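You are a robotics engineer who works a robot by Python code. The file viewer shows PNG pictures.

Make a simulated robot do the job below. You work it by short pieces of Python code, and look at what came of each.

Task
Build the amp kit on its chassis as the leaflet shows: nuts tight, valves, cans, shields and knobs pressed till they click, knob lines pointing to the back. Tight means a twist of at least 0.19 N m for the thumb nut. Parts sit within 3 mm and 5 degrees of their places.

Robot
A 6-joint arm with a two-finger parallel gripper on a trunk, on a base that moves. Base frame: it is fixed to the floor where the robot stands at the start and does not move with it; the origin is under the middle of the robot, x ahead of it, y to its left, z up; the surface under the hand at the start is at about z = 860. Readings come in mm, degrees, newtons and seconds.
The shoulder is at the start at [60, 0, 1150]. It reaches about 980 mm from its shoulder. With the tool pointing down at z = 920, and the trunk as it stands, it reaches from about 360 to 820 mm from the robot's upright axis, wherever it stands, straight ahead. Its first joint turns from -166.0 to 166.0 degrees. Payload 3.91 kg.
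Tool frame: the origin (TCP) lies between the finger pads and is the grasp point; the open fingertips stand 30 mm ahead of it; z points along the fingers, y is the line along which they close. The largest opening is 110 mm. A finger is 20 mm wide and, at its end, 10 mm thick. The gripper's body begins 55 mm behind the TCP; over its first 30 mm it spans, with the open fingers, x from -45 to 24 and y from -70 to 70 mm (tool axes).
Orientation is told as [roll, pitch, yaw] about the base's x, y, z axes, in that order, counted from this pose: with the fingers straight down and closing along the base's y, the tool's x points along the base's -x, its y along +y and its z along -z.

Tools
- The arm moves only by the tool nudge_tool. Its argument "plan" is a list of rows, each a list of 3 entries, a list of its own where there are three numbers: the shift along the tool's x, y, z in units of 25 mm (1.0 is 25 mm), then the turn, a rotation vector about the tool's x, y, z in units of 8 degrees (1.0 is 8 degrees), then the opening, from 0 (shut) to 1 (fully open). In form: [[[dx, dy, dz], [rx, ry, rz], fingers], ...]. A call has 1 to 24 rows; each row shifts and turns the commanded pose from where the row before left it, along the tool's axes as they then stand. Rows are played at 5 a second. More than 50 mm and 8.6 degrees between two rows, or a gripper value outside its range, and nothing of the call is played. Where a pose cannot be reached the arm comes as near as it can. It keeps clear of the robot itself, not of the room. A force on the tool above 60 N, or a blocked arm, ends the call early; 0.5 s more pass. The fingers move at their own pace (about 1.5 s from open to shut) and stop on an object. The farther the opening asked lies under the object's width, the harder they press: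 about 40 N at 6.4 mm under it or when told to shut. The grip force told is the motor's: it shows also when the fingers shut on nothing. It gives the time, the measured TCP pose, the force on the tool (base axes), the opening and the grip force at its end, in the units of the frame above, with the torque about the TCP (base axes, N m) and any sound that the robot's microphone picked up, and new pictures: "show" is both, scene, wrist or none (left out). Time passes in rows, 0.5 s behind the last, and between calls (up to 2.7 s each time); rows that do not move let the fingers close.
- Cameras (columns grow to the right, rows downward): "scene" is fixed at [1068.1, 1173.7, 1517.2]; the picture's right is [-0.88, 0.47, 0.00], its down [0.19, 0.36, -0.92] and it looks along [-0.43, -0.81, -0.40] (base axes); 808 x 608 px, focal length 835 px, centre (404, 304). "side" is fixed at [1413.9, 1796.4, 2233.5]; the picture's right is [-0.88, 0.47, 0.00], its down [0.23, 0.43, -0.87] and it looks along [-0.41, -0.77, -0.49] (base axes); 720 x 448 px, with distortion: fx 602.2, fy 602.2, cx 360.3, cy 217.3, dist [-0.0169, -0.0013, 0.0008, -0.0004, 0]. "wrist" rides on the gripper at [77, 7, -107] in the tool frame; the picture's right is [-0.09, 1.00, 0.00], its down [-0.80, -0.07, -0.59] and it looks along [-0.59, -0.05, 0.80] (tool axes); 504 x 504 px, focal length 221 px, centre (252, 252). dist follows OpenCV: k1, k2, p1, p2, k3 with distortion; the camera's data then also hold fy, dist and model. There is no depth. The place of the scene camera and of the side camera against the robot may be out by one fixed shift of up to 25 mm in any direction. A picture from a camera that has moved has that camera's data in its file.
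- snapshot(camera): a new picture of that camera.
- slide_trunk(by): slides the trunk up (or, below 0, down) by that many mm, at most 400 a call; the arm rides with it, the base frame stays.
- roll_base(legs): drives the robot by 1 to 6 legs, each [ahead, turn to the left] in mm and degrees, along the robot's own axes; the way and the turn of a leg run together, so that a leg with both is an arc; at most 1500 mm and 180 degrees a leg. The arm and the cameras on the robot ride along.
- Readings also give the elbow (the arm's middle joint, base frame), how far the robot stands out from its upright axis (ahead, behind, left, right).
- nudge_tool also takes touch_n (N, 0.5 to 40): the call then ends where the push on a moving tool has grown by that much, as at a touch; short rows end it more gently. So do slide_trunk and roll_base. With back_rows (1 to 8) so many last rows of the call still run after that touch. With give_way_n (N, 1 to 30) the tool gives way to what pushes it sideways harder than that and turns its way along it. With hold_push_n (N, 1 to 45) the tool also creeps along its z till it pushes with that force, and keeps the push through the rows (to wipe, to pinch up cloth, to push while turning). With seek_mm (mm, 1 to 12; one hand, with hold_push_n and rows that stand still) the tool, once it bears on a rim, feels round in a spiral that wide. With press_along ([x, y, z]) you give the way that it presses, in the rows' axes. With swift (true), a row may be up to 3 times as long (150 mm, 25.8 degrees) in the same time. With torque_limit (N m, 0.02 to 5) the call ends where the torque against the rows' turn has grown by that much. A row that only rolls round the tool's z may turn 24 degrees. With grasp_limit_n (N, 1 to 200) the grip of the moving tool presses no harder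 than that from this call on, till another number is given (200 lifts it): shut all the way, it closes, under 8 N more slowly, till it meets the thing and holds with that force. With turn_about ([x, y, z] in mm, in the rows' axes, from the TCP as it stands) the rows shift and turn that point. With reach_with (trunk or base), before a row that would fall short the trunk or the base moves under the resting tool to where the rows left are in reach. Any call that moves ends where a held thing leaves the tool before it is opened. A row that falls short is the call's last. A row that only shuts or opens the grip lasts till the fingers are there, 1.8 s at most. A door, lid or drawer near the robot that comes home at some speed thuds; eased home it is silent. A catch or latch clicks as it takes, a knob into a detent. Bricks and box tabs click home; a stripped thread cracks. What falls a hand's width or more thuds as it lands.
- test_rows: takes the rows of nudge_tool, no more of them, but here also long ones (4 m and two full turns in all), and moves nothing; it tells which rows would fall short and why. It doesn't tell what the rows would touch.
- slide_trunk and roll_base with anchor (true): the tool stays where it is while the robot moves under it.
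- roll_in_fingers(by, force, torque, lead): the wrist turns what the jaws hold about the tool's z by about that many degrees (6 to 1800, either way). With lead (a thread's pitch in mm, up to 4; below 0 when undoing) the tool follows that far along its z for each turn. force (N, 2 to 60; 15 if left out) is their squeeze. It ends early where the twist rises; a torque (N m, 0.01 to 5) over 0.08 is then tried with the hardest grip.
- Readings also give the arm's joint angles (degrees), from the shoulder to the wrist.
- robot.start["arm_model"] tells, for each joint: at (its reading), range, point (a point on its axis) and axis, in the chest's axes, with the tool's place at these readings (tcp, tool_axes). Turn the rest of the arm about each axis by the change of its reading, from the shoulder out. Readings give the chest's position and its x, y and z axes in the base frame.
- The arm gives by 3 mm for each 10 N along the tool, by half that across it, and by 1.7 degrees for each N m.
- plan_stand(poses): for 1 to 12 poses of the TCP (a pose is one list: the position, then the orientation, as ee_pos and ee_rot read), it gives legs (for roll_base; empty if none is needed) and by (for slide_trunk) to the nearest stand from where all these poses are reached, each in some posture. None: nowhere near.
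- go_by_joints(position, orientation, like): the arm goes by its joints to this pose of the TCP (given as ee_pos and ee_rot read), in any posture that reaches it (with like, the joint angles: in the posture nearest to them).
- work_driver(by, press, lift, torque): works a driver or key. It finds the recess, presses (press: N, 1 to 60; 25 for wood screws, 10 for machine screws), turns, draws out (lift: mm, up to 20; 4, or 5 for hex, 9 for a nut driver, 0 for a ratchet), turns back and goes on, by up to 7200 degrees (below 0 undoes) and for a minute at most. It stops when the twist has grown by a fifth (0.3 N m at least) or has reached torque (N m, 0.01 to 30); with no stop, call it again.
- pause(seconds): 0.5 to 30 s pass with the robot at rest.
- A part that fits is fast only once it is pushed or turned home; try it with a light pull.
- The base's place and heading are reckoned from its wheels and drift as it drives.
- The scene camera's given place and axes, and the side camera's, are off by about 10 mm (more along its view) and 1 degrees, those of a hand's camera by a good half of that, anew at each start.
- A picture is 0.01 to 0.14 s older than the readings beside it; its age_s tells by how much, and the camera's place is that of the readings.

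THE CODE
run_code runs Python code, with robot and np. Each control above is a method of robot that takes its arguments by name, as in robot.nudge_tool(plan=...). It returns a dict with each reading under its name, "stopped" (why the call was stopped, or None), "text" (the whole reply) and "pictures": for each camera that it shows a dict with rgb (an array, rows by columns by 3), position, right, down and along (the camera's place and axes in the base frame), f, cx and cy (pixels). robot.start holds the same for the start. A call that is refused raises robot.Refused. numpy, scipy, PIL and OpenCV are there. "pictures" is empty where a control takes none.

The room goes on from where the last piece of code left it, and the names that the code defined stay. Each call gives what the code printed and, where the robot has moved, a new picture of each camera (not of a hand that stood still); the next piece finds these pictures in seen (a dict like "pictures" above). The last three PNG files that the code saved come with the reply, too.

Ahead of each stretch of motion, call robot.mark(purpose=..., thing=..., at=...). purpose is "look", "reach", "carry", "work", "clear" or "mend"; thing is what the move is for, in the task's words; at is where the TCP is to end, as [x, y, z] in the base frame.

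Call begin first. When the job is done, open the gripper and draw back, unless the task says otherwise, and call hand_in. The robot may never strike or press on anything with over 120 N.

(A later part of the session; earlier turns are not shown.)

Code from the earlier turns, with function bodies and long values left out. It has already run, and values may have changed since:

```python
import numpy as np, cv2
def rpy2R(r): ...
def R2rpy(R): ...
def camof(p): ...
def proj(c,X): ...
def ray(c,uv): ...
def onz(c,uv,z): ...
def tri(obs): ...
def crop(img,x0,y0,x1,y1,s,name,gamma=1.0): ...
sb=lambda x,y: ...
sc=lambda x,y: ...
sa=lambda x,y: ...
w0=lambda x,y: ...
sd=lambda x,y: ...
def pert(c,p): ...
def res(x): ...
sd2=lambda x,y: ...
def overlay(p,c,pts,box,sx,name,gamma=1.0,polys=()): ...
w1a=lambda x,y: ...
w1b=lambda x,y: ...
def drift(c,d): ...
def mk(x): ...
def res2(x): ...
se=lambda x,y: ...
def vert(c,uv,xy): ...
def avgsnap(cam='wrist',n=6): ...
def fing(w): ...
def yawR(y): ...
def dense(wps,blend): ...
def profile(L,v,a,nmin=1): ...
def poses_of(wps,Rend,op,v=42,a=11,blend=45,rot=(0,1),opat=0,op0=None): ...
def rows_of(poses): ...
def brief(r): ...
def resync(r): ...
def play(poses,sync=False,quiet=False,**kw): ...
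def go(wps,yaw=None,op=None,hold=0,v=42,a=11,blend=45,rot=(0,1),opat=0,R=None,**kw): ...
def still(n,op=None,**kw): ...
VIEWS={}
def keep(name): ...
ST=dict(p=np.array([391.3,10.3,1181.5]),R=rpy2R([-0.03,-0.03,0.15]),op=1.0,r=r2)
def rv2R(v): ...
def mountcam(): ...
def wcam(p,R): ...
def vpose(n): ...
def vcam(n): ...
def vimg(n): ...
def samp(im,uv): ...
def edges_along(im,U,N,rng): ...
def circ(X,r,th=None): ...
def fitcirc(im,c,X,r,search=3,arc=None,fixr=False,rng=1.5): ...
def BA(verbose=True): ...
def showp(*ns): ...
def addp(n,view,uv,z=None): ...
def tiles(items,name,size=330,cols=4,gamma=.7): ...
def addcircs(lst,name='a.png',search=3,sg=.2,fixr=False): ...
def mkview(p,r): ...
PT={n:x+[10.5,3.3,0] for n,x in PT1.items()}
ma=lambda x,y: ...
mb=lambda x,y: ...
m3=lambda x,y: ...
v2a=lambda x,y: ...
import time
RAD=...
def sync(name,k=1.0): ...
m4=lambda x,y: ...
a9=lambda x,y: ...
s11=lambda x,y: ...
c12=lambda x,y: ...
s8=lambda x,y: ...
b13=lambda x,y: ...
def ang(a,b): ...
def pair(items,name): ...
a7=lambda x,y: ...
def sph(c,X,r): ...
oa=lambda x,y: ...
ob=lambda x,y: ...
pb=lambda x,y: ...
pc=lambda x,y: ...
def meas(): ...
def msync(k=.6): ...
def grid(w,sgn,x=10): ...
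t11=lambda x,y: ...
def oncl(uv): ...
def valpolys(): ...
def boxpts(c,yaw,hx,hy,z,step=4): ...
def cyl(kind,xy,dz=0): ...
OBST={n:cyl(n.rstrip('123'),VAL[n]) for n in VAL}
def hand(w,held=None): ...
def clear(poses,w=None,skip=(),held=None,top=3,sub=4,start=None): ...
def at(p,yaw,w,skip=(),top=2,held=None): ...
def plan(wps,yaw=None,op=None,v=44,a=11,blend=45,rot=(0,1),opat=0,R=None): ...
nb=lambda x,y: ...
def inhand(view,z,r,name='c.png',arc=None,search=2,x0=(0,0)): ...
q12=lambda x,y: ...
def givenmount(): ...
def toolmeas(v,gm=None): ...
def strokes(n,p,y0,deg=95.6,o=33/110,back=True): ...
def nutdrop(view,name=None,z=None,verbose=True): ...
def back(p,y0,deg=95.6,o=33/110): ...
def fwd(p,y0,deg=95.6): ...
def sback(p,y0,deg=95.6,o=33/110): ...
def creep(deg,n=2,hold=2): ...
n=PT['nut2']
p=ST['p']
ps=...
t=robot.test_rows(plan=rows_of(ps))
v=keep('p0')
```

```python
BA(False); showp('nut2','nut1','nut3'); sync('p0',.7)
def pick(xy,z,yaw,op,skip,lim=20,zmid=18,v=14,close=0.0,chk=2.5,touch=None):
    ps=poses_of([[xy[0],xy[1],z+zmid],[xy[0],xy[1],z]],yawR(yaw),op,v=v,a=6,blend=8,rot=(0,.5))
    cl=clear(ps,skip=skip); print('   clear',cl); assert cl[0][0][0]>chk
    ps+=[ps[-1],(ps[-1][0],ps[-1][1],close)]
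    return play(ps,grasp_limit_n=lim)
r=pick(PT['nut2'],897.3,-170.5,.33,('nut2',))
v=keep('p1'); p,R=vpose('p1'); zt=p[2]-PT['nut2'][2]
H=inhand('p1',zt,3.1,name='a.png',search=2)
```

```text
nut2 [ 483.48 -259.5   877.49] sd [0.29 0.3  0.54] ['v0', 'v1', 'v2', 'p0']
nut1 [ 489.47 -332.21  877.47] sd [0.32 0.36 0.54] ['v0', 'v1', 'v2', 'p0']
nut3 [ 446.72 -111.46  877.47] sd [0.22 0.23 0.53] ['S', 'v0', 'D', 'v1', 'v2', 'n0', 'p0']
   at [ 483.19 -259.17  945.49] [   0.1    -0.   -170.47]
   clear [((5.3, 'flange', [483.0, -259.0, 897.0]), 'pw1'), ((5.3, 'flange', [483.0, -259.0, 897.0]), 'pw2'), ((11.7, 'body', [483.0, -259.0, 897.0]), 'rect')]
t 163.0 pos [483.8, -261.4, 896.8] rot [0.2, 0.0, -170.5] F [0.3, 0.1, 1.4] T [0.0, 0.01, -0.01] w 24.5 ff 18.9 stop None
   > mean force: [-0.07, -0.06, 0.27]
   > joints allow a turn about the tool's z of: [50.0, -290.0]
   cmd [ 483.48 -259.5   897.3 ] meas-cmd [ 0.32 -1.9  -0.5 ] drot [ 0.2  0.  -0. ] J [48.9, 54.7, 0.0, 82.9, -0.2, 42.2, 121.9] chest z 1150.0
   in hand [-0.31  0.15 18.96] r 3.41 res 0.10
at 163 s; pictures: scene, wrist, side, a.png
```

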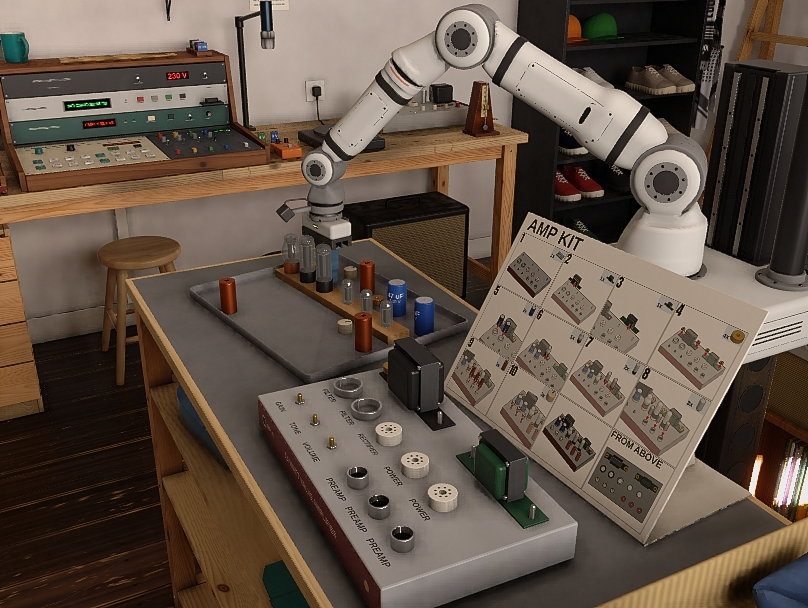

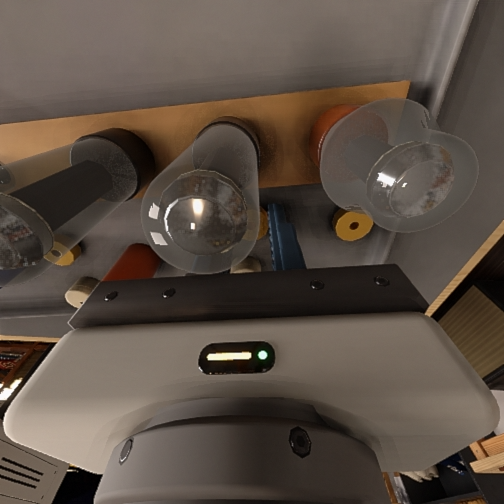

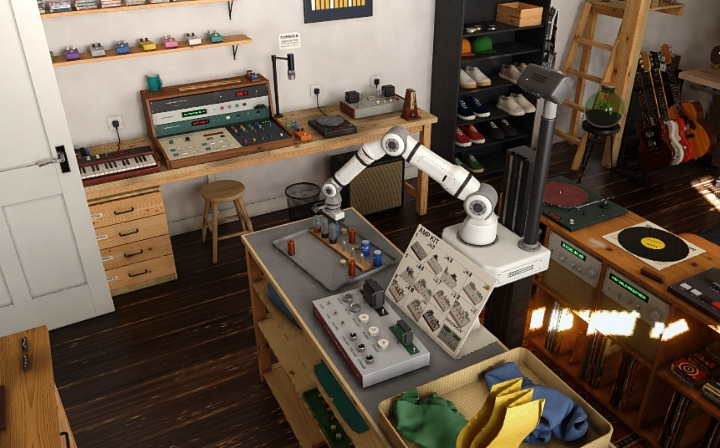

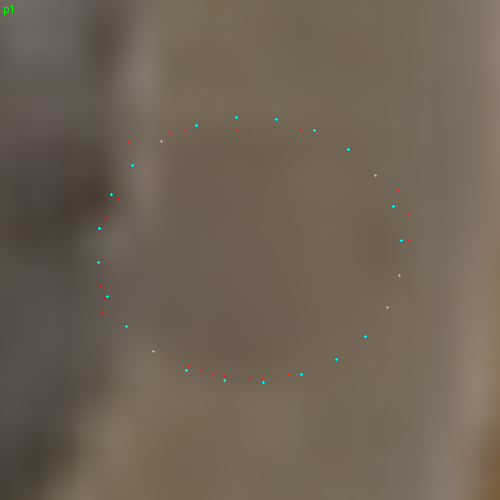

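```python
del OBST['nut2']; msync(.5)
stud=PT['st2t']; T=np.array([stud[0],stud[1],0]); p=ST['p']; zc=934.8+zt+13.1
ps=plan([[p[0],p[1],1040],T+[0,0,1052],T+[0,0,zc+5]],yaw=-44,blend=[28,26],rot=(.15,.85),v=44,a=11)
cl=clear(ps,w=25,held=(13,32),top=5); print(len(ps),cl); assert len(ps)<=24 and cl[0][0][0]>3
robot.mark(purpose='carry',thing='thumb nut',at=[T[0],T[1],zc])
r=play(ps)
v=keep('p2'); p,R=vpose('p2'); print(p,R2rpy(R))
H=inhand('p2',zt,3.1,name='c.png',search=2)
overlay(v['p'],vcam('p2'),{k:PT[k] for k in('st2t','st2b')},(200,160,300,270),10,'b.png',.7,[circ(PT['st2b']+[0,0,3],3),circ(PT['st2t'],3)])
overlay(v['p'],vcam('p2'),PT,(0,0,504,330),3,'a.png',0.7)
```

```text
meas [ 483.5  -260.62  896.45] [   0.2     0.02 -170.53] err [ 0.02 -1.12 -0.85]
24 [((4.4, 'finger', [596.0, 378.0, 972.0]), 'mains'), ((4.9, 'held', [596.0, 378.0, 972.0]), 'st2t'), ((7.1, 'flange', [483.0, -260.0, 899.0]), 'pw1'), ((7.1, 'flange', [483.0, -260.0, 899.0]), 'pw2'), ((11.8, 'body', [483.0, -260.0, 906.0]), 'rect')]
t 168.5 pos [597.8, 376.7, 973.4] rot [0.2, 0.3, -44.4] F [-0.1, -0.9, 0.0] T [0.0, 0.0, -0.02] w 24.5 ff 19.1 stop None
   > joints allow a turn about the tool's z of: [110.0, -230.0]
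   cmd [595.8  377.55 971.86] meas-cmd [ 2.   -0.85  1.54] drot [ 0.2  0.3 -0.4] J [-17.3, 39.3, 0.0, 100.1, 0.5, 40.6, 61.4] chest z 1149.9
[597.93 376.09 973.63] [  0.14   0.27 -44.43]
   in hand [-0.15  0.15 18.96] r 3.12 res 0.09
at 168 s; pictures: scene, wrist, side, c.png, b.png, a.png
```

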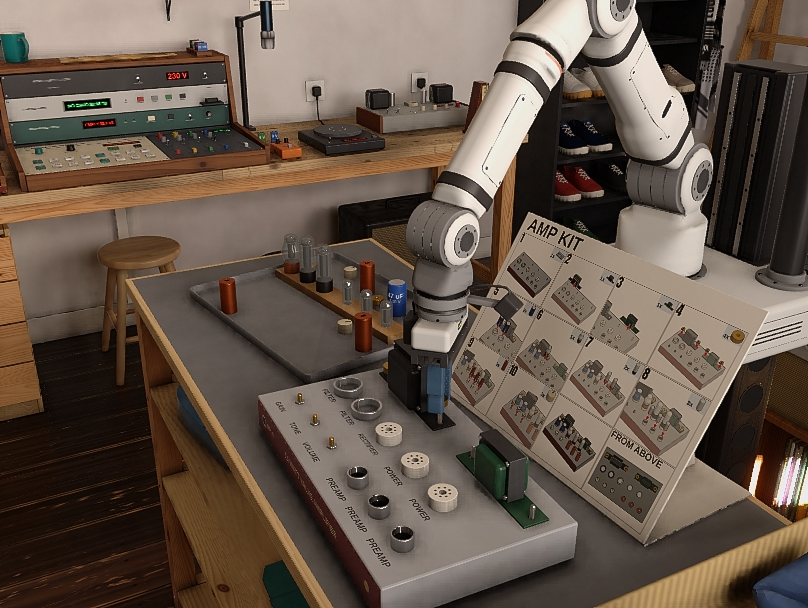

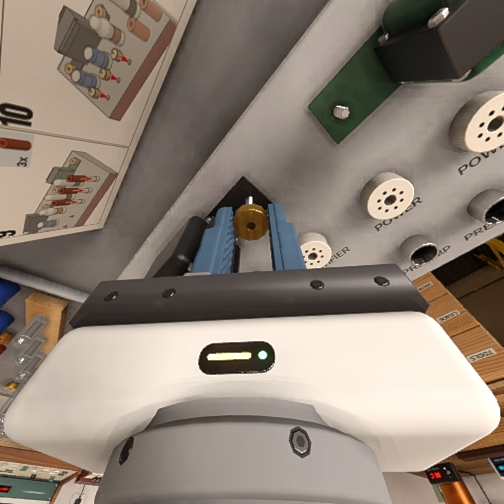

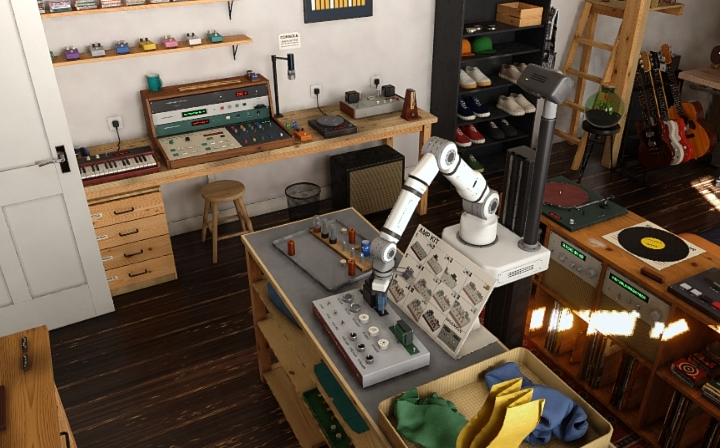

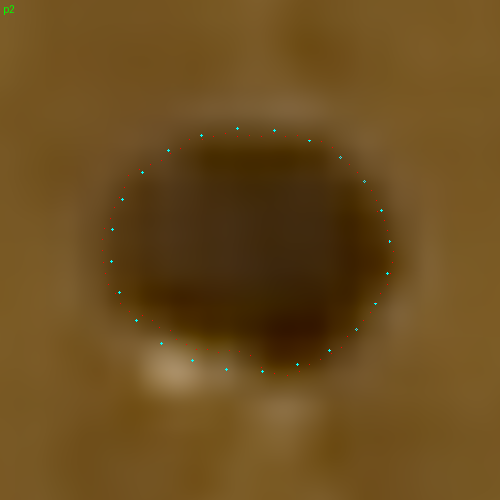

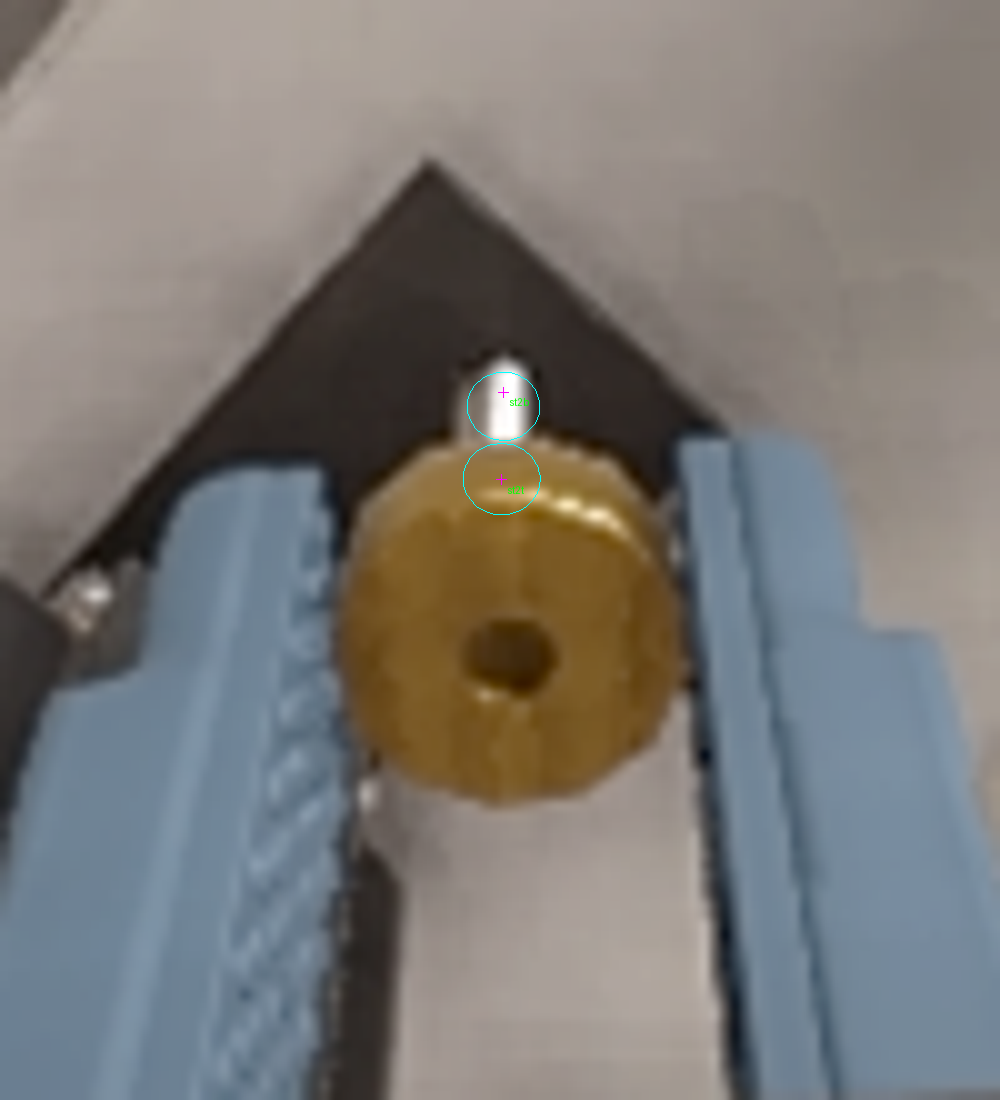

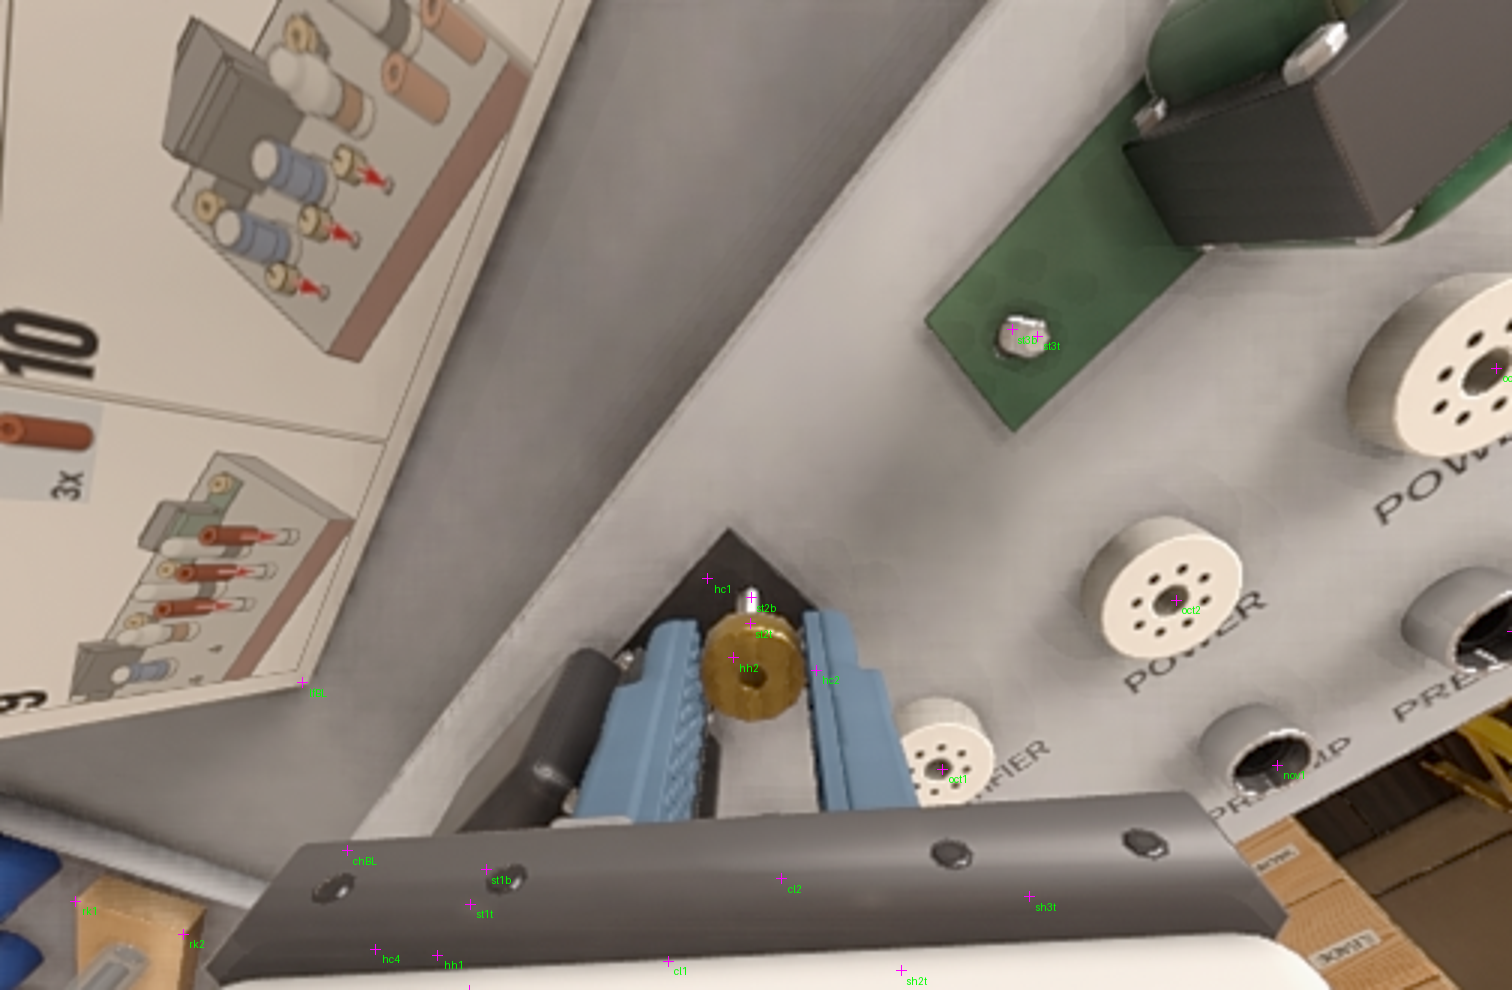

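```python
lib3=open('lib3.py').read().replace('[.33,.33,.33,.08,.08,.08]','[.45,.45,.45,.08,.08,.08]'); open('lib3.py','w').write(lib3); exec(lib3)
RAD.update(nov1=10.9,nov2=10.9,nov3=10.9)
addcircs([('p2','oct2'),('p2','oct1',[(-10,170)]),('p2','oct3',[(-150,-30)]),('p2','nov1'),('S','nov1'),('S','nov2'),('S','nov3'),('m3','nov3'),('m4','nov2'),('m5','nov2'),('m5','oct2',[(80,320)])],search=2,name='c.png')
t0=time.time(); BA(); print(time.time()-t0); showp('st2t','nov1','nov2','nov3','oct1','oct2','oct3')
p,R=vpose('p2'); print(p,R2rpy(R),p+R@np.array([H[0],H[1],32]))
```

```text
p2 oct2 [673.65 451.98 929.54] d [-0.95 -0.93] r 16.82 res 0.10
p2 oct1 [670.78 377.63 929.55] d [-1.04 -0.8 ] r 17.00 res 0.11
p2 oct3 [676.24 521.8  929.54] d [-0.96 -1.09] r 17.00 res 0.07
p2 nov1 [744.92 444.51 930.61] d [-1.12 -0.94] r 10.32 res 0.17
S nov1 [746.08 444.87 930.61] d [ 0.04 -0.59] r 10.73 res 0.16
S nov2 [748.35 504.8  930.61] d [ 0.09 -0.44] r 10.71 res 0.19
S nov3 [750.39 564.86 930.61] d [-0.07 -0.26] r 10.79 res 0.17
m3 nov3 [750.44 565.57 930.61] d [-0.02  0.46] r 10.34 res 0.26
m4 nov2 [748.66 505.76 930.61] d [0.4  0.51] r 10.12 res 0.26
m5 nov2 [749.02 505.66 930.61] d [0.76 0.42] r 10.56 res 0.18
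m5 oct2 [674.95 452.64 929.54] d [ 0.35 -0.28] r 17.00 res 0.00
cost 116.2 n 421 mount [  77.4     8.5  -115.92] [ 0.43 -0.29 -0.07] sd [0.23 0.17 0.49 0.04 0.06 0.04] fing [-0.37  0.71  0.01]
scene [ 12.84  11.11 -11.51   0.35   0.15  -0.02] drift [10.37  2.19  0.03  0.22  0.46  0.04]
   n2 [ 0.65 -0.23 -0.21 -0.01 -0.01 -0.06]
   n3 [-0.05  0.38 -0.6   0.01  0.02  0.  ]
   n4 [-0.13 -0.51 -0.1  -0.02  0.01  0.09]
   n6 [-0.35 -0.38  0.5  -0.02  0.   -0.02]
   n7 [ 0.34 -0.16  0.34 -0.02 -0.   -0.04]
   n10 [ 0.02 -0.4   0.24 -0.   -0.01  0.01]
   p0 [-0.4  -0.45  0.1   0.02  0.01  0.07]
   p2 [ 0.5   0.66  0.38  0.02 -0.04  0.01]
   big st1t S [ 0.01 -0.71]
   fingers 1.7
24.431604623794556
st2t [595.7  377.47 931.42] sd [0.22 0.3  0.55] ['S', 'D', 'v1', 'm6', 'o2']
nov1 [745.85 445.19 930.85] sd [0.34 0.32 0.57] ['S', 'D', 'v1', 'p2']
nov2 [748.09 505.22 930.88] sd [0.36 0.37 0.57] ['S', 'D', 'v1', 'm4', 'm5']
nov3 [750.26 565.09 930.85] sd [0.39 0.44 0.57] ['S', 'D', 'v1', 'm3']
oct1 [671.66 378.22 929.57] sd [0.24 0.25 0.54] ['S', 'D', 'v2', 'o2', 'n2', 'p2']
oct2 [674.45 452.72 929.57] sd [0.27 0.27 0.54] ['S', 'D', 'v1', 'm3', 'v2', 'm4', 'm6', 'p2', 'm5']
oct3 [677.03 522.71 929.57] sd [0.31 0.35 0.55] ['S', 'D', 'v1', 'm3', 'v2', 'm4', 'p2']
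[598.43 376.75 974.01] [  0.18   0.25 -44.42] [598.61 376.92 942.01]
at 168 s; pictures: c.png
```

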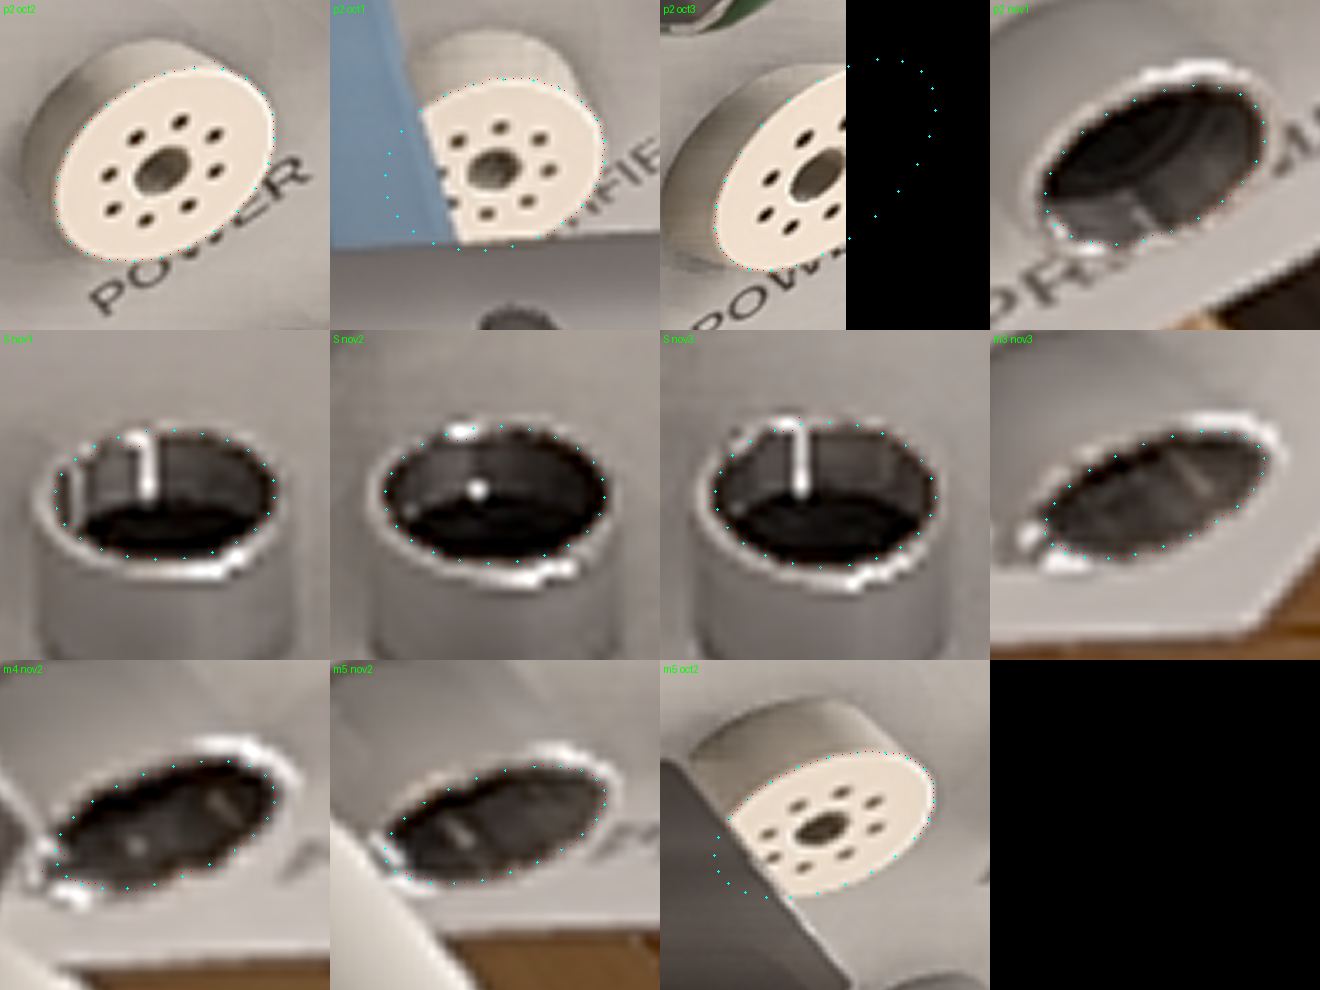

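```python
def seton(stud,H,yaw,zc):
    T=np.array([stud[0],stud[1],0])-yawR(yaw)@np.array([H[0],H[1],0]); T[2]=0
    ps=poses_of([T+[0,0,zc+2],T+[0,0,zc-14]],yawR(yaw),0.0,v=2.4,a=2,blend=.7,rot=(0,.2))
    r=play(ps,touch_n=4); p,R=meas(); print('   meas',p,R2rpy(R),'target',T[:2]); 
    ST['p']=np.array([(p[0]+T[0])/2,(p[1]+T[1])/2,p[2]]); ST['R']=R
    return r
sync('p2',.9)
zc=934.8+zt+13.1
r=seton(PT['st2t'],H,-44,zc)
v=keep('p3')
robot.mark(purpose='work',thing='thumb nut',at=[595.7,377.5,951])
ps=[(ST['p'],ST['R'],0.)]*2+[(ST['p'],ST['R']@rv2R([0,0,a]),0.) for a in np.linspace(0,95.6,7)[1:]]
r=play(ps,hold_push_n=5,sync=True)
v=keep('p4'); print(toolmeas(v)[0],R2rpy(toolmeas(v)[1]))
pair([(VIEWS[k]['rgb'],(215,185,285,255),9,.6) for k in('p3','p4')],'a.png')
```

```text
at [598.17 376.83 973.8 ] [  0.16   0.23 -44.37]
t 171.3 pos [595.5, 376.7, 954.1] rot [0.3, 0.3, -43.9] F [0.5, 0.2, 0.8] T [-0.01, -0.03, 0.04] w 24.5 ff 19.3 stop stopped in row 11: the force on the tool changed by as much as was asked; the commanded pose now lies on the row's line, as far along as the tool got
   > joints allow a turn about the tool's z of: [110.0, -230.0]
   > stopped in row 11: the force on the tool changed by as much as was asked; the commanded pose now lies on the row's line, as far along as the tool got
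   cmd [595.49 377.47 952.86] meas-cmd [ 0.01 -0.77  1.24] drot [0.3 0.3 0.1] J [-17.4, 41.1, 0.0, 100.7, 0.5, 38.2, 61.0] chest z 1149.9
   meas [595.75 377.36 954.14] [  0.19   0.33 -43.88] target [595.49 377.47]
t 173.4 pos [594.9, 376.7, 953.9] rot [0.2, 0.3, -139.3] F [1.9, 0.9, 2.9] T [0.04, 0.02, 0.02] w 24.5 ff 18.4 stop None
   > joints allow a turn about the tool's z of: [10.0, -330.0]
   cmd [595.62 377.41 954.14] meas-cmd [-0.72 -0.71 -0.24] drot [0.55 0.14 0.18] J [-17.6, 41.0, 0.0, 100.8, -0.2, 37.7, 157.0] chest z 1149.9
[595.26 377.9  954.11] [   0.26    0.29 -139.21]
at 173 s; pictures: scene, wrist, side, a.png
```

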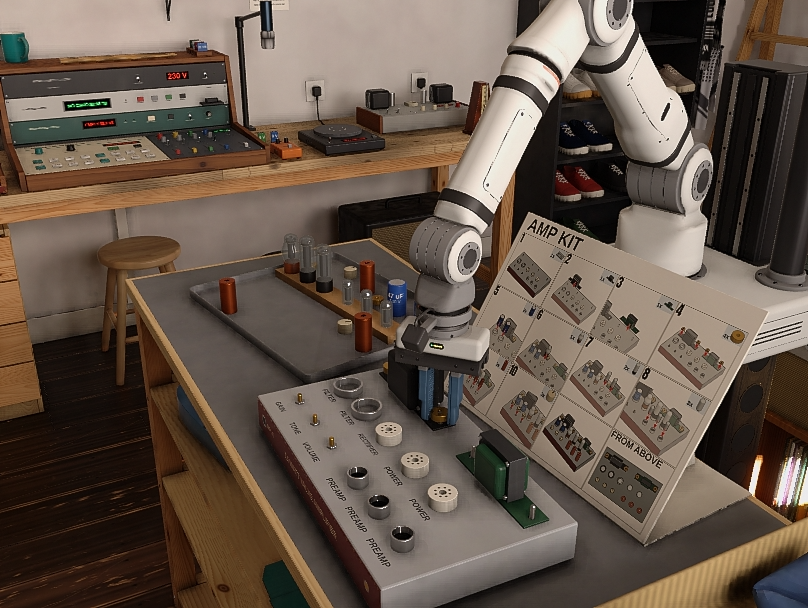

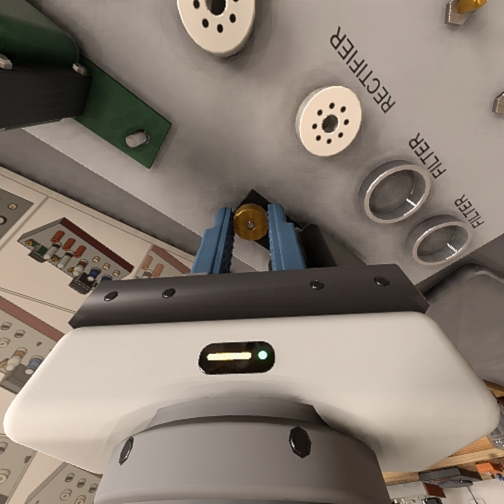

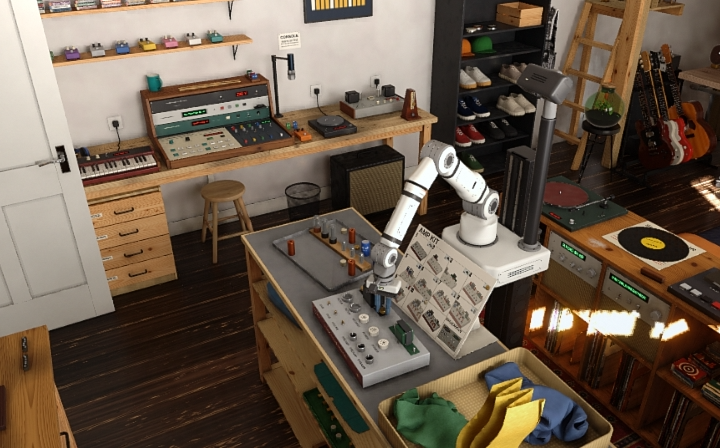

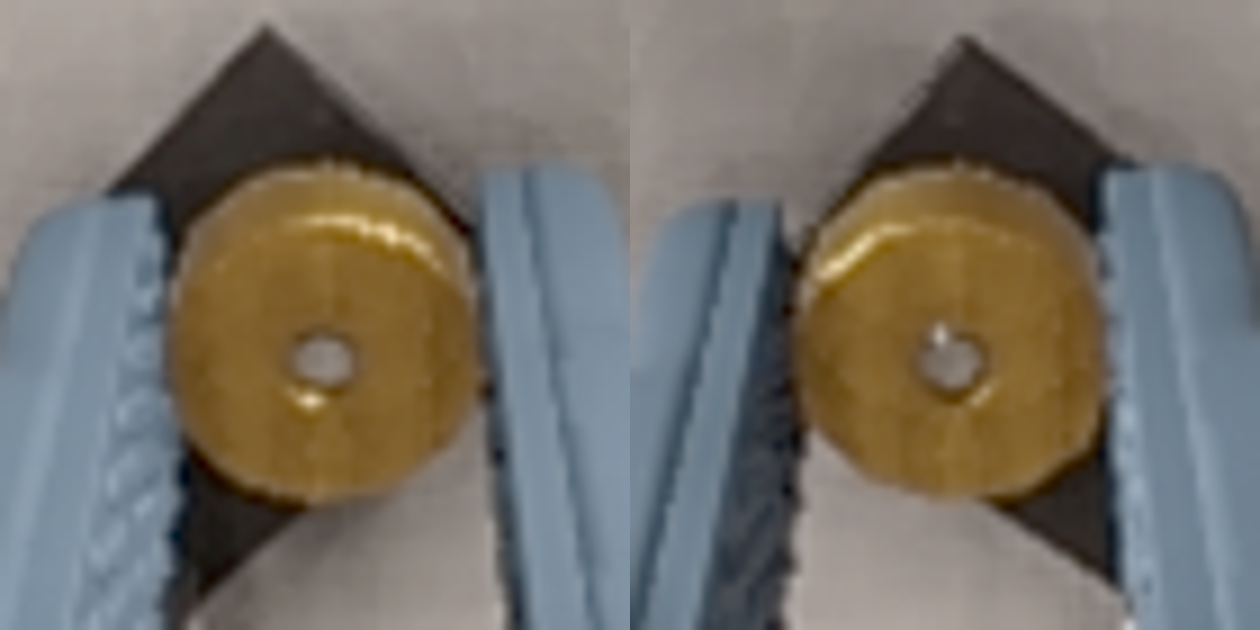

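```python
def fwd(p,y0,deg=95.6,c=0.):
    return [(p,yawR(y0),c)]+[(p,yawR(y0-deg*i/4),c) for i in(1,2,3,4)]
def one(r): print('  t',r['time'],'pos',r['ee_pos'],'yaw',r['ee_rot'],'F',r['contact_force'],'Tz',r['ft_torque'][2],'w',r['grip_width'],'ff',r['finger_force'],r['stopped'] or '',[l for l in r['text'].split('\n') if any(k in l for k in('sound','heard','reach','crack','click'))])
def rundown(xy,y0,tag,k0=0,kmax=6,c=21.3/110):
    tl=[]
    for k in range(k0,kmax):
        z=max(953.4-.45*k,951.3); pz=np.array([xy[0],xy[1],z]); slow=k>=6
        cc=0. if slow else c
        ps=sback(pz,y0)+fwd(pz,y0,c=cc)+sback(pz,y0)+fwd(pz,y0,c=cc)
        kw=dict(hold_push_n=4) if k==0 else {}
        r=play(ps,quiet=True,torque_limit=0.1,grasp_limit_n=15 if slow else 200,**kw); one(r)
        keep(tag+str(k))
        if r['stopped'] or 'out of reach' in r['text']: break
        if k==0: ST['p'][2]=r['ee_pos'][2]-max(r['contact_force'][2],0)*.3
        try: tl.append(nutdrop(tag+str(k)))
        except Exception as e: print(e)
    if tl: tiles(tl,'a.png',size=300,cols=5,gamma=.6)
    return r
ST['p'],ST['R']=toolmeas(VIEWS['p4']); ST['p']=np.array([595.3,377.5,953.2])
nutdrop('p4')
r=rundown([595.7,377.5],-43.8,'pr',0,3)
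```

```text
p4 tip [-0.06 -0.11 19.31] 2.03 rim [-0.3   0.51] [-0.55  0.32] 12.39 tip above nut top: -0.42 -0.84
  t 180.4 pos [596.6, 377.2, 952.8] yaw [-0.2, -0.3, -139.7] F [3.7, -0.7, 3.7] Tz 0.04 w 24.6 ff 18.5  []
pr0 tip [-0.44 -0.02 17.79] 2.11 rim [-0.36  0.49] [-0.72  0.29] 12.29 tip above nut top: 0.15 -0.48
  t 186.5 pos [596.3, 378.1, 950.7] yaw [-0.3, -0.1, -139.8] F [2.2, -0.3, 0.6] Tz 0.04 w 24.6 ff 18.4  []
pr1 tip [ 0.2  -0.07 16.2 ] 2.15 rim [0.6  0.61] [0.12 0.37] 12.19 tip above nut top: 0.68 -0.15
  t 193.0 pos [596.0, 378.0, 951.0] yaw [-0.1, -0.2, -139.8] F [1.1, -0.7, -0.6] Tz 0.01 w 24.6 ff 22.3  []
pr2 tip [ 0.56 -0.06 16.69] 2.1 rim [1.14 0.54] [0.62 0.45] 12.23 tip above nut top: 0.99 0.10
at 193 s; pictures: scene, wrist, side, a.png
```

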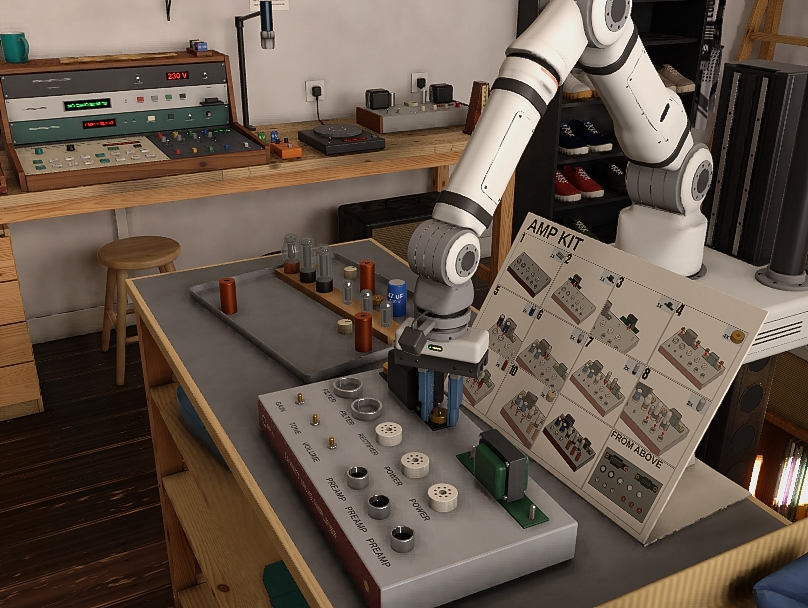

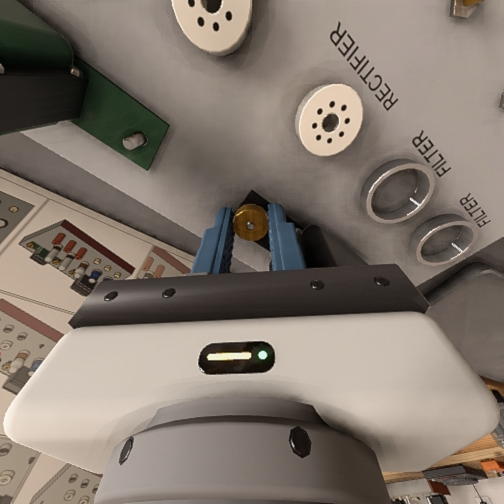

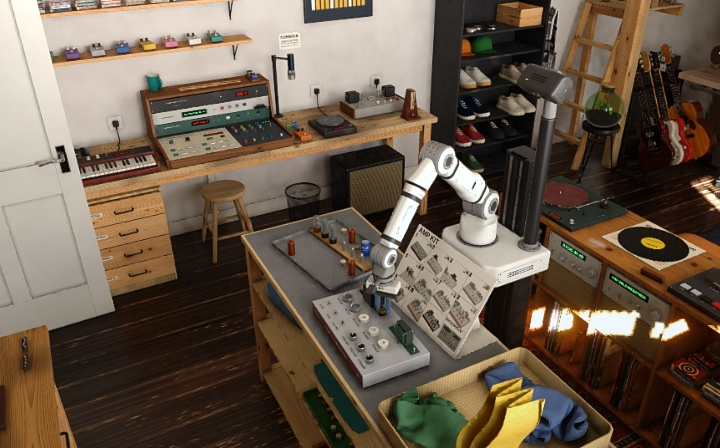

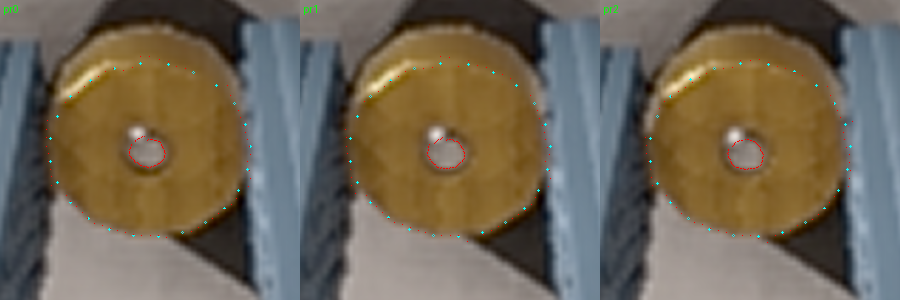

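```python
def rundown(xy,y0,tag,k0=0,kmax=6,c=21.6/110,zf=None):
    tl=[]
    for k in range(k0,kmax):
        z=zf or max(953.2-.5*k,951.2); pz=np.array([xy[0],xy[1],z]); slow=k>=6
        cc=0. if slow else c
        ps=sback(pz,y0)+fwd(pz,y0,c=cc)+sback(pz,y0)+fwd(pz,y0,c=cc)
        kw=dict(hold_push_n=4) if k==0 else {}
        r=play(ps,quiet=True,torque_limit=0.1,grasp_limit_n=15 if slow else 200,**kw); one(r)
        keep(tag+str(k))
        if r['stopped'] or 'out of reach' in r['text']: break
        if k==0: ST['p'][2]=r['ee_pos'][2]-max(r['contact_force'][2],0)*.3-.8
        try: tl.append(nutdrop(tag+str(k)))
        except Exception as e: print(e)
    if tl: tiles(tl,'a.png',size=300,cols=5,gamma=.6)
    return r
r=rundown([595.7,377.5],-43.8,'pr',3,10,zf=952.5)
```

```text
t 199.1 pos [596.5, 378.3, 950.5] yaw [-0.2, -0.1, -139.8] F [3.5, 1.2, -0.5] Tz 0.0 w 24.3 ff 19.0  []
pr3 tip [ 2.23 -0.71 15.83] 1.8 rim [1.12 0.56] [0.52 0.38] 12.14 tip above nut top: -1.89 -2.92
  t 205.6 pos [596.2, 378.1, 950.6] yaw [-0.1, -0.1, -139.8] F [2.5, -1.0, -0.3] Tz 0.02 w 24.2 ff 15.5  []
pr4 tip [ 3.61 -1.12 16.01] 1.06 rim [1.87 0.59] [1.24 0.29] 12.11 tip above nut top: -2.97 -4.04
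  t 211.7 pos [596.5, 378.4, 950.7] yaw [0.0, -0.3, -139.9] F [2.8, -0.2, -0.1] Tz 0.05 w 23.3 ff 8.4  []
pr5 tip [ 3.72 -1.26 16.1 ] 0.93 rim [1.79 0.75] [1.06 0.59] 12.02 tip above nut top: -3.29 -4.53
  t 219.3 pos [596.3, 378.2, 950.8] yaw [-0.2, 0.0, -140.1] F [3.6, 1.2, -0.9] Tz 0.0 w 23.2 ff 12.0  []
pr6 tip [ 4.03 -1.22 16.09] 1.22 rim [2.33 0.76] [1.67 0.68] 12.01 tip above nut top: -2.90 -4.03
  t 223.3 pos [596.2, 378.4, 950.3] yaw [-0.3, -0.4, -115.7] F [0.1, -0.2, -0.2] Tz 0.02 w 33.3 ff 0.0 stopped in row 11: the torque grew by the amount asked; the commanded pose is now the measured one []
at 223 s; pictures: scene, wrist, side, a.png
```

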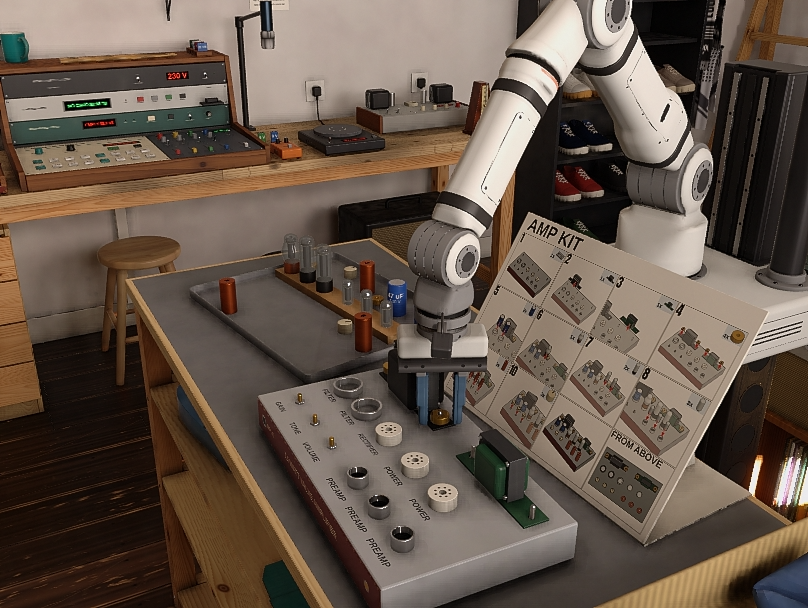

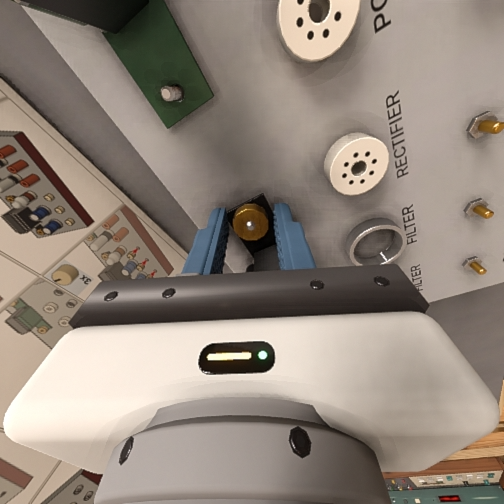

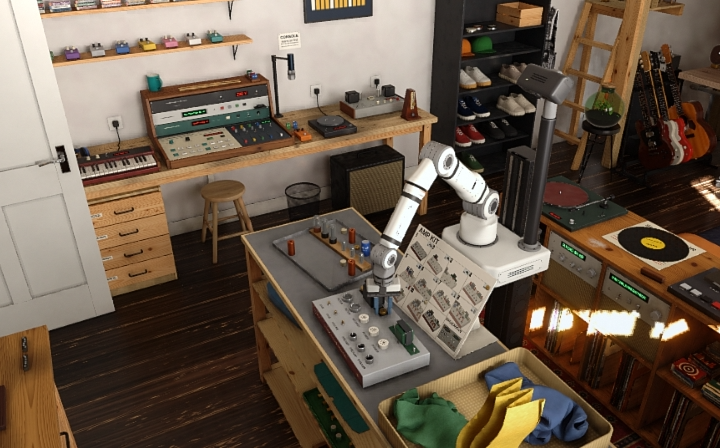

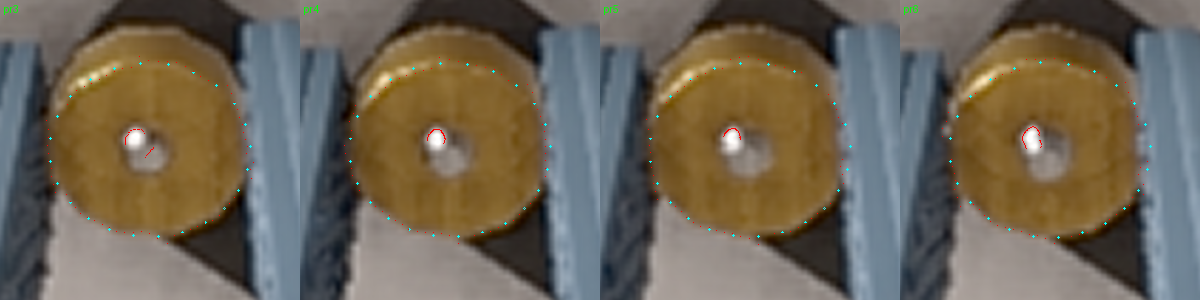

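```python
def tighten(xy,steps=(2.0,)+(2.0,)*12,goal=0.27):
    p,R=meas(); ST['p'],ST['R']=p,R
    if ST['r']['grip_width']>28:
        ST['p']=p; q=np.array([xy[0],xy[1],p[2]]); r=play([(q,R,0.)],quiet=True,grasp_limit_n=200)
    else: r=play([(p,R,0.)]*2,quiet=True,grasp_limit_n=200)
    one(r)
    for d in steps:
        T=r['ft_torque'][2]; d=float(np.clip((goal+.04-T)/.05,1.2,5))
        r=creep(d,hold=1)
        if r['ft_torque'][2]>goal: break
    return r
r=tighten([595.7,377.7])
v=keep('p5')
pair([(v['rgb'],(215,185,285,255),9,.6),(avgsnap('scene',4)['rgb'],(410,390,470,440),12,.6)],'a.png')
```

```text
t 223.9 pos [596.1, 378.4, 950.5] yaw [-0.3, -0.3, -115.9] F [2.1, 1.1, 1.4] Tz -0.05 w 23.7 ff 40.3  []
  yaw -120.5 J 138.3 T [-0.04, -0.06, -0.06] F [2.0, -1.3, 0.5] w 23.2 []
  yaw -124.9 J 142.9 T [-0.01, -0.12, 0.26] F [2.7, 0.6, -0.5] w 22.5 []
  yaw -126.2 J 143.8 T [-0.07, -0.1, 0.28] F [2.5, 1.4, 0.4] w 22.5 []
at 226 s; pictures: scene, wrist, side, a.png
```

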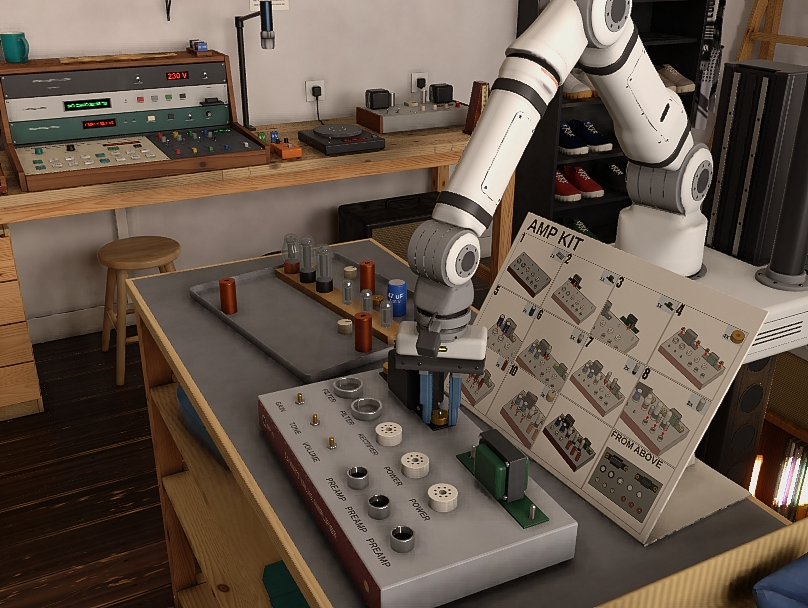

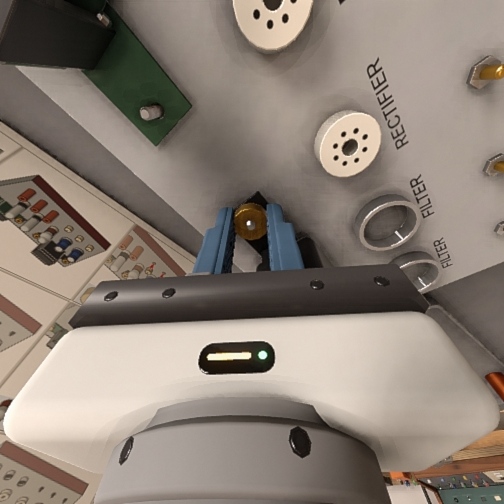

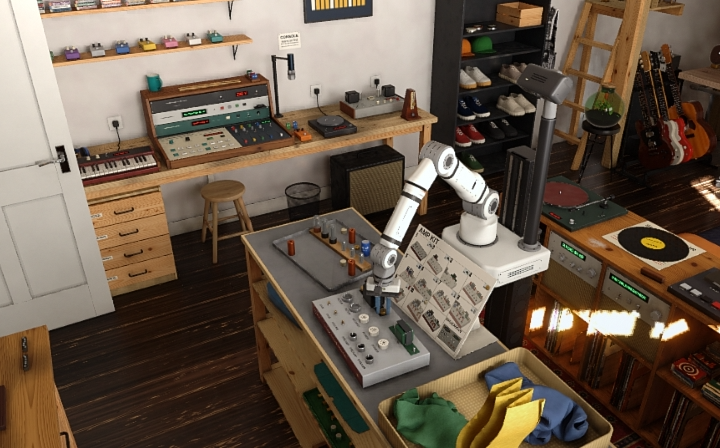

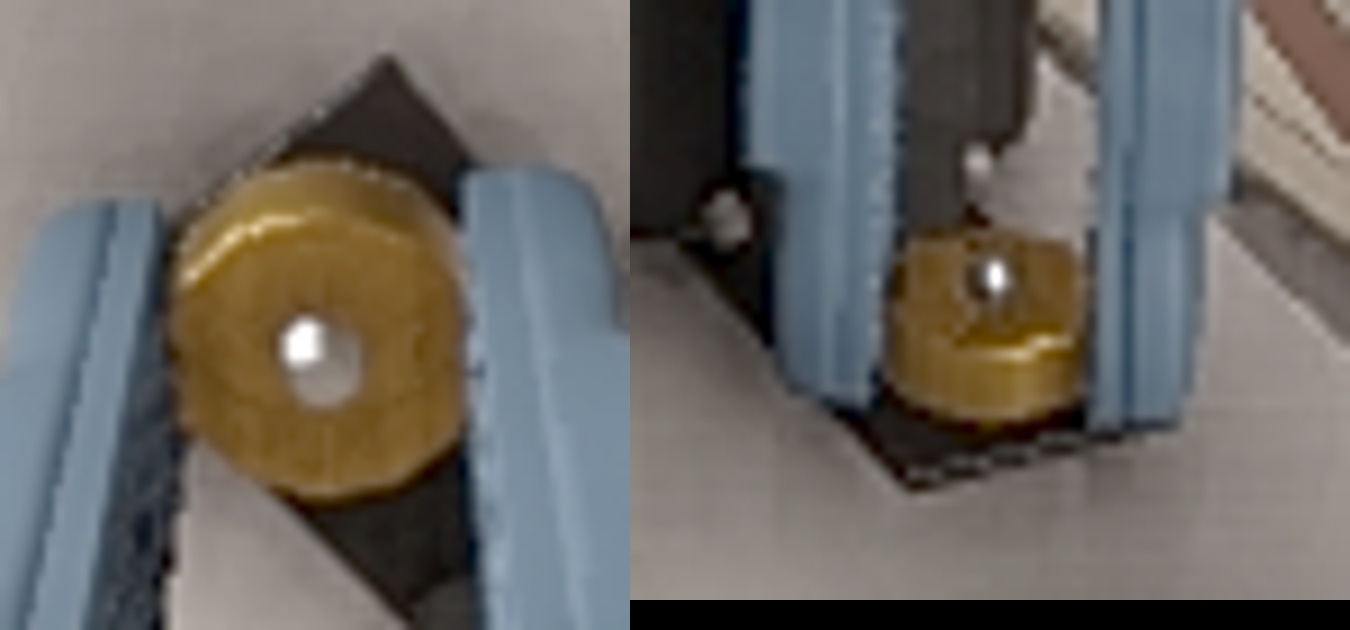

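```python
r=creep(1.5,hold=1)
OBST['nutB']=np.array([[*PT['st2t'][:2],13,932]])
def release(op,thing,dz=0):
    p,R=meas(); robot.mark(purpose='clear',thing=thing,at=[float(p[0]),float(p[1]),float(p[2]+70)])
    r=play([(ST['p']+[0,0,dz],ST['R'],op)],quiet=True); one(r); msync(.9); return r
release(.3,'thumb nut'); keep('p6')
n=PT['nut1']; p=ST['p']
ps=plan([[p[0],p[1],1050],[n[0],n[1],1045],[n[0],n[1],945]],yaw=-170.5,op=.34,blend=[24,26],rot=(.15,.8),opat=.2)
cl=clear(ps,skip=('nutB',),top=4); print(len(ps),cl); t=robot.test_rows(plan=rows_of(ps)); print(t['text'])
if len(ps)<=24 and cl[0][0][0]>3 and 'every row' in t['text']:
    robot.mark(purpose='reach',thing='thumb nut',at=[n[0],n[1],897.5])
    r=play(ps); v=keep('q0')
    overlay(v['p'],vcam('q0'),PT,(0,0,504,330),3,'a.png',0.7,valpolys())
    addcircs([('q0','nut1'),('q0','kn2'),('q0','shB')],name='c.png')
```

```text
yaw -127.5 J 145.1 T [0.04, 0.07, 0.22] F [2.2, 1.6, 0.0] w 22.5 []
  t 227.7 pos [594.5, 377.9, 950.4] yaw [-0.3, -0.4, -128.1] F [0.1, -0.3, 0.1] Tz -0.03 w 32.4 ff 0.1  []
   meas [594.92 377.36 950.22] [  -0.27   -0.39 -128.18] err [-0.78 -0.34 -0.3 ]
24 [((5.7, 'tip', [595.0, 375.0, 1018.0]), 'mains'), ((12.8, 'tip', [595.0, 377.0, 962.0]), 'st2t'), ((17.3, 'tip', [595.0, 377.0, 952.0]), 'chassis'), ((25.5, 'finger', [489.0, -332.0, 945.0]), 'rect')]
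every row is in reach
t 232.9 pos [489.2, -332.1, 945.4] rot [-0.3, 0.1, -170.5] F [0.9, -0.3, -0.1] T [0.01, -0.01, 0.0] w 37.6 ff 0.0 stop None
   > joints allow a turn about the tool's z of: [50.0, -290.0]
   cmd [ 489.48 -332.19  945.  ] meas-cmd [-0.28  0.09  0.4 ] drot [-0.3  0.1  0. ] J [52.7, 58.1, 0.0, 66.4, 0.3, 55.6, 117.8] chest z 1150.0
q0 nut1 [ 489.71 -332.59  877.57] d [ 0.23 -0.4 ] r 12.72 res 0.20
q0 kn2 [ 434.65 -259.38  882.07] d [ 0.42 -0.25] r 12.67 res 0.13
q0 shB [ 438.52 -171.6   925.71] d [ 0.45 -0.55] r 14.67 res 0.13
at 233 s; pictures: scene, wrist, side, a.png, c.png
```

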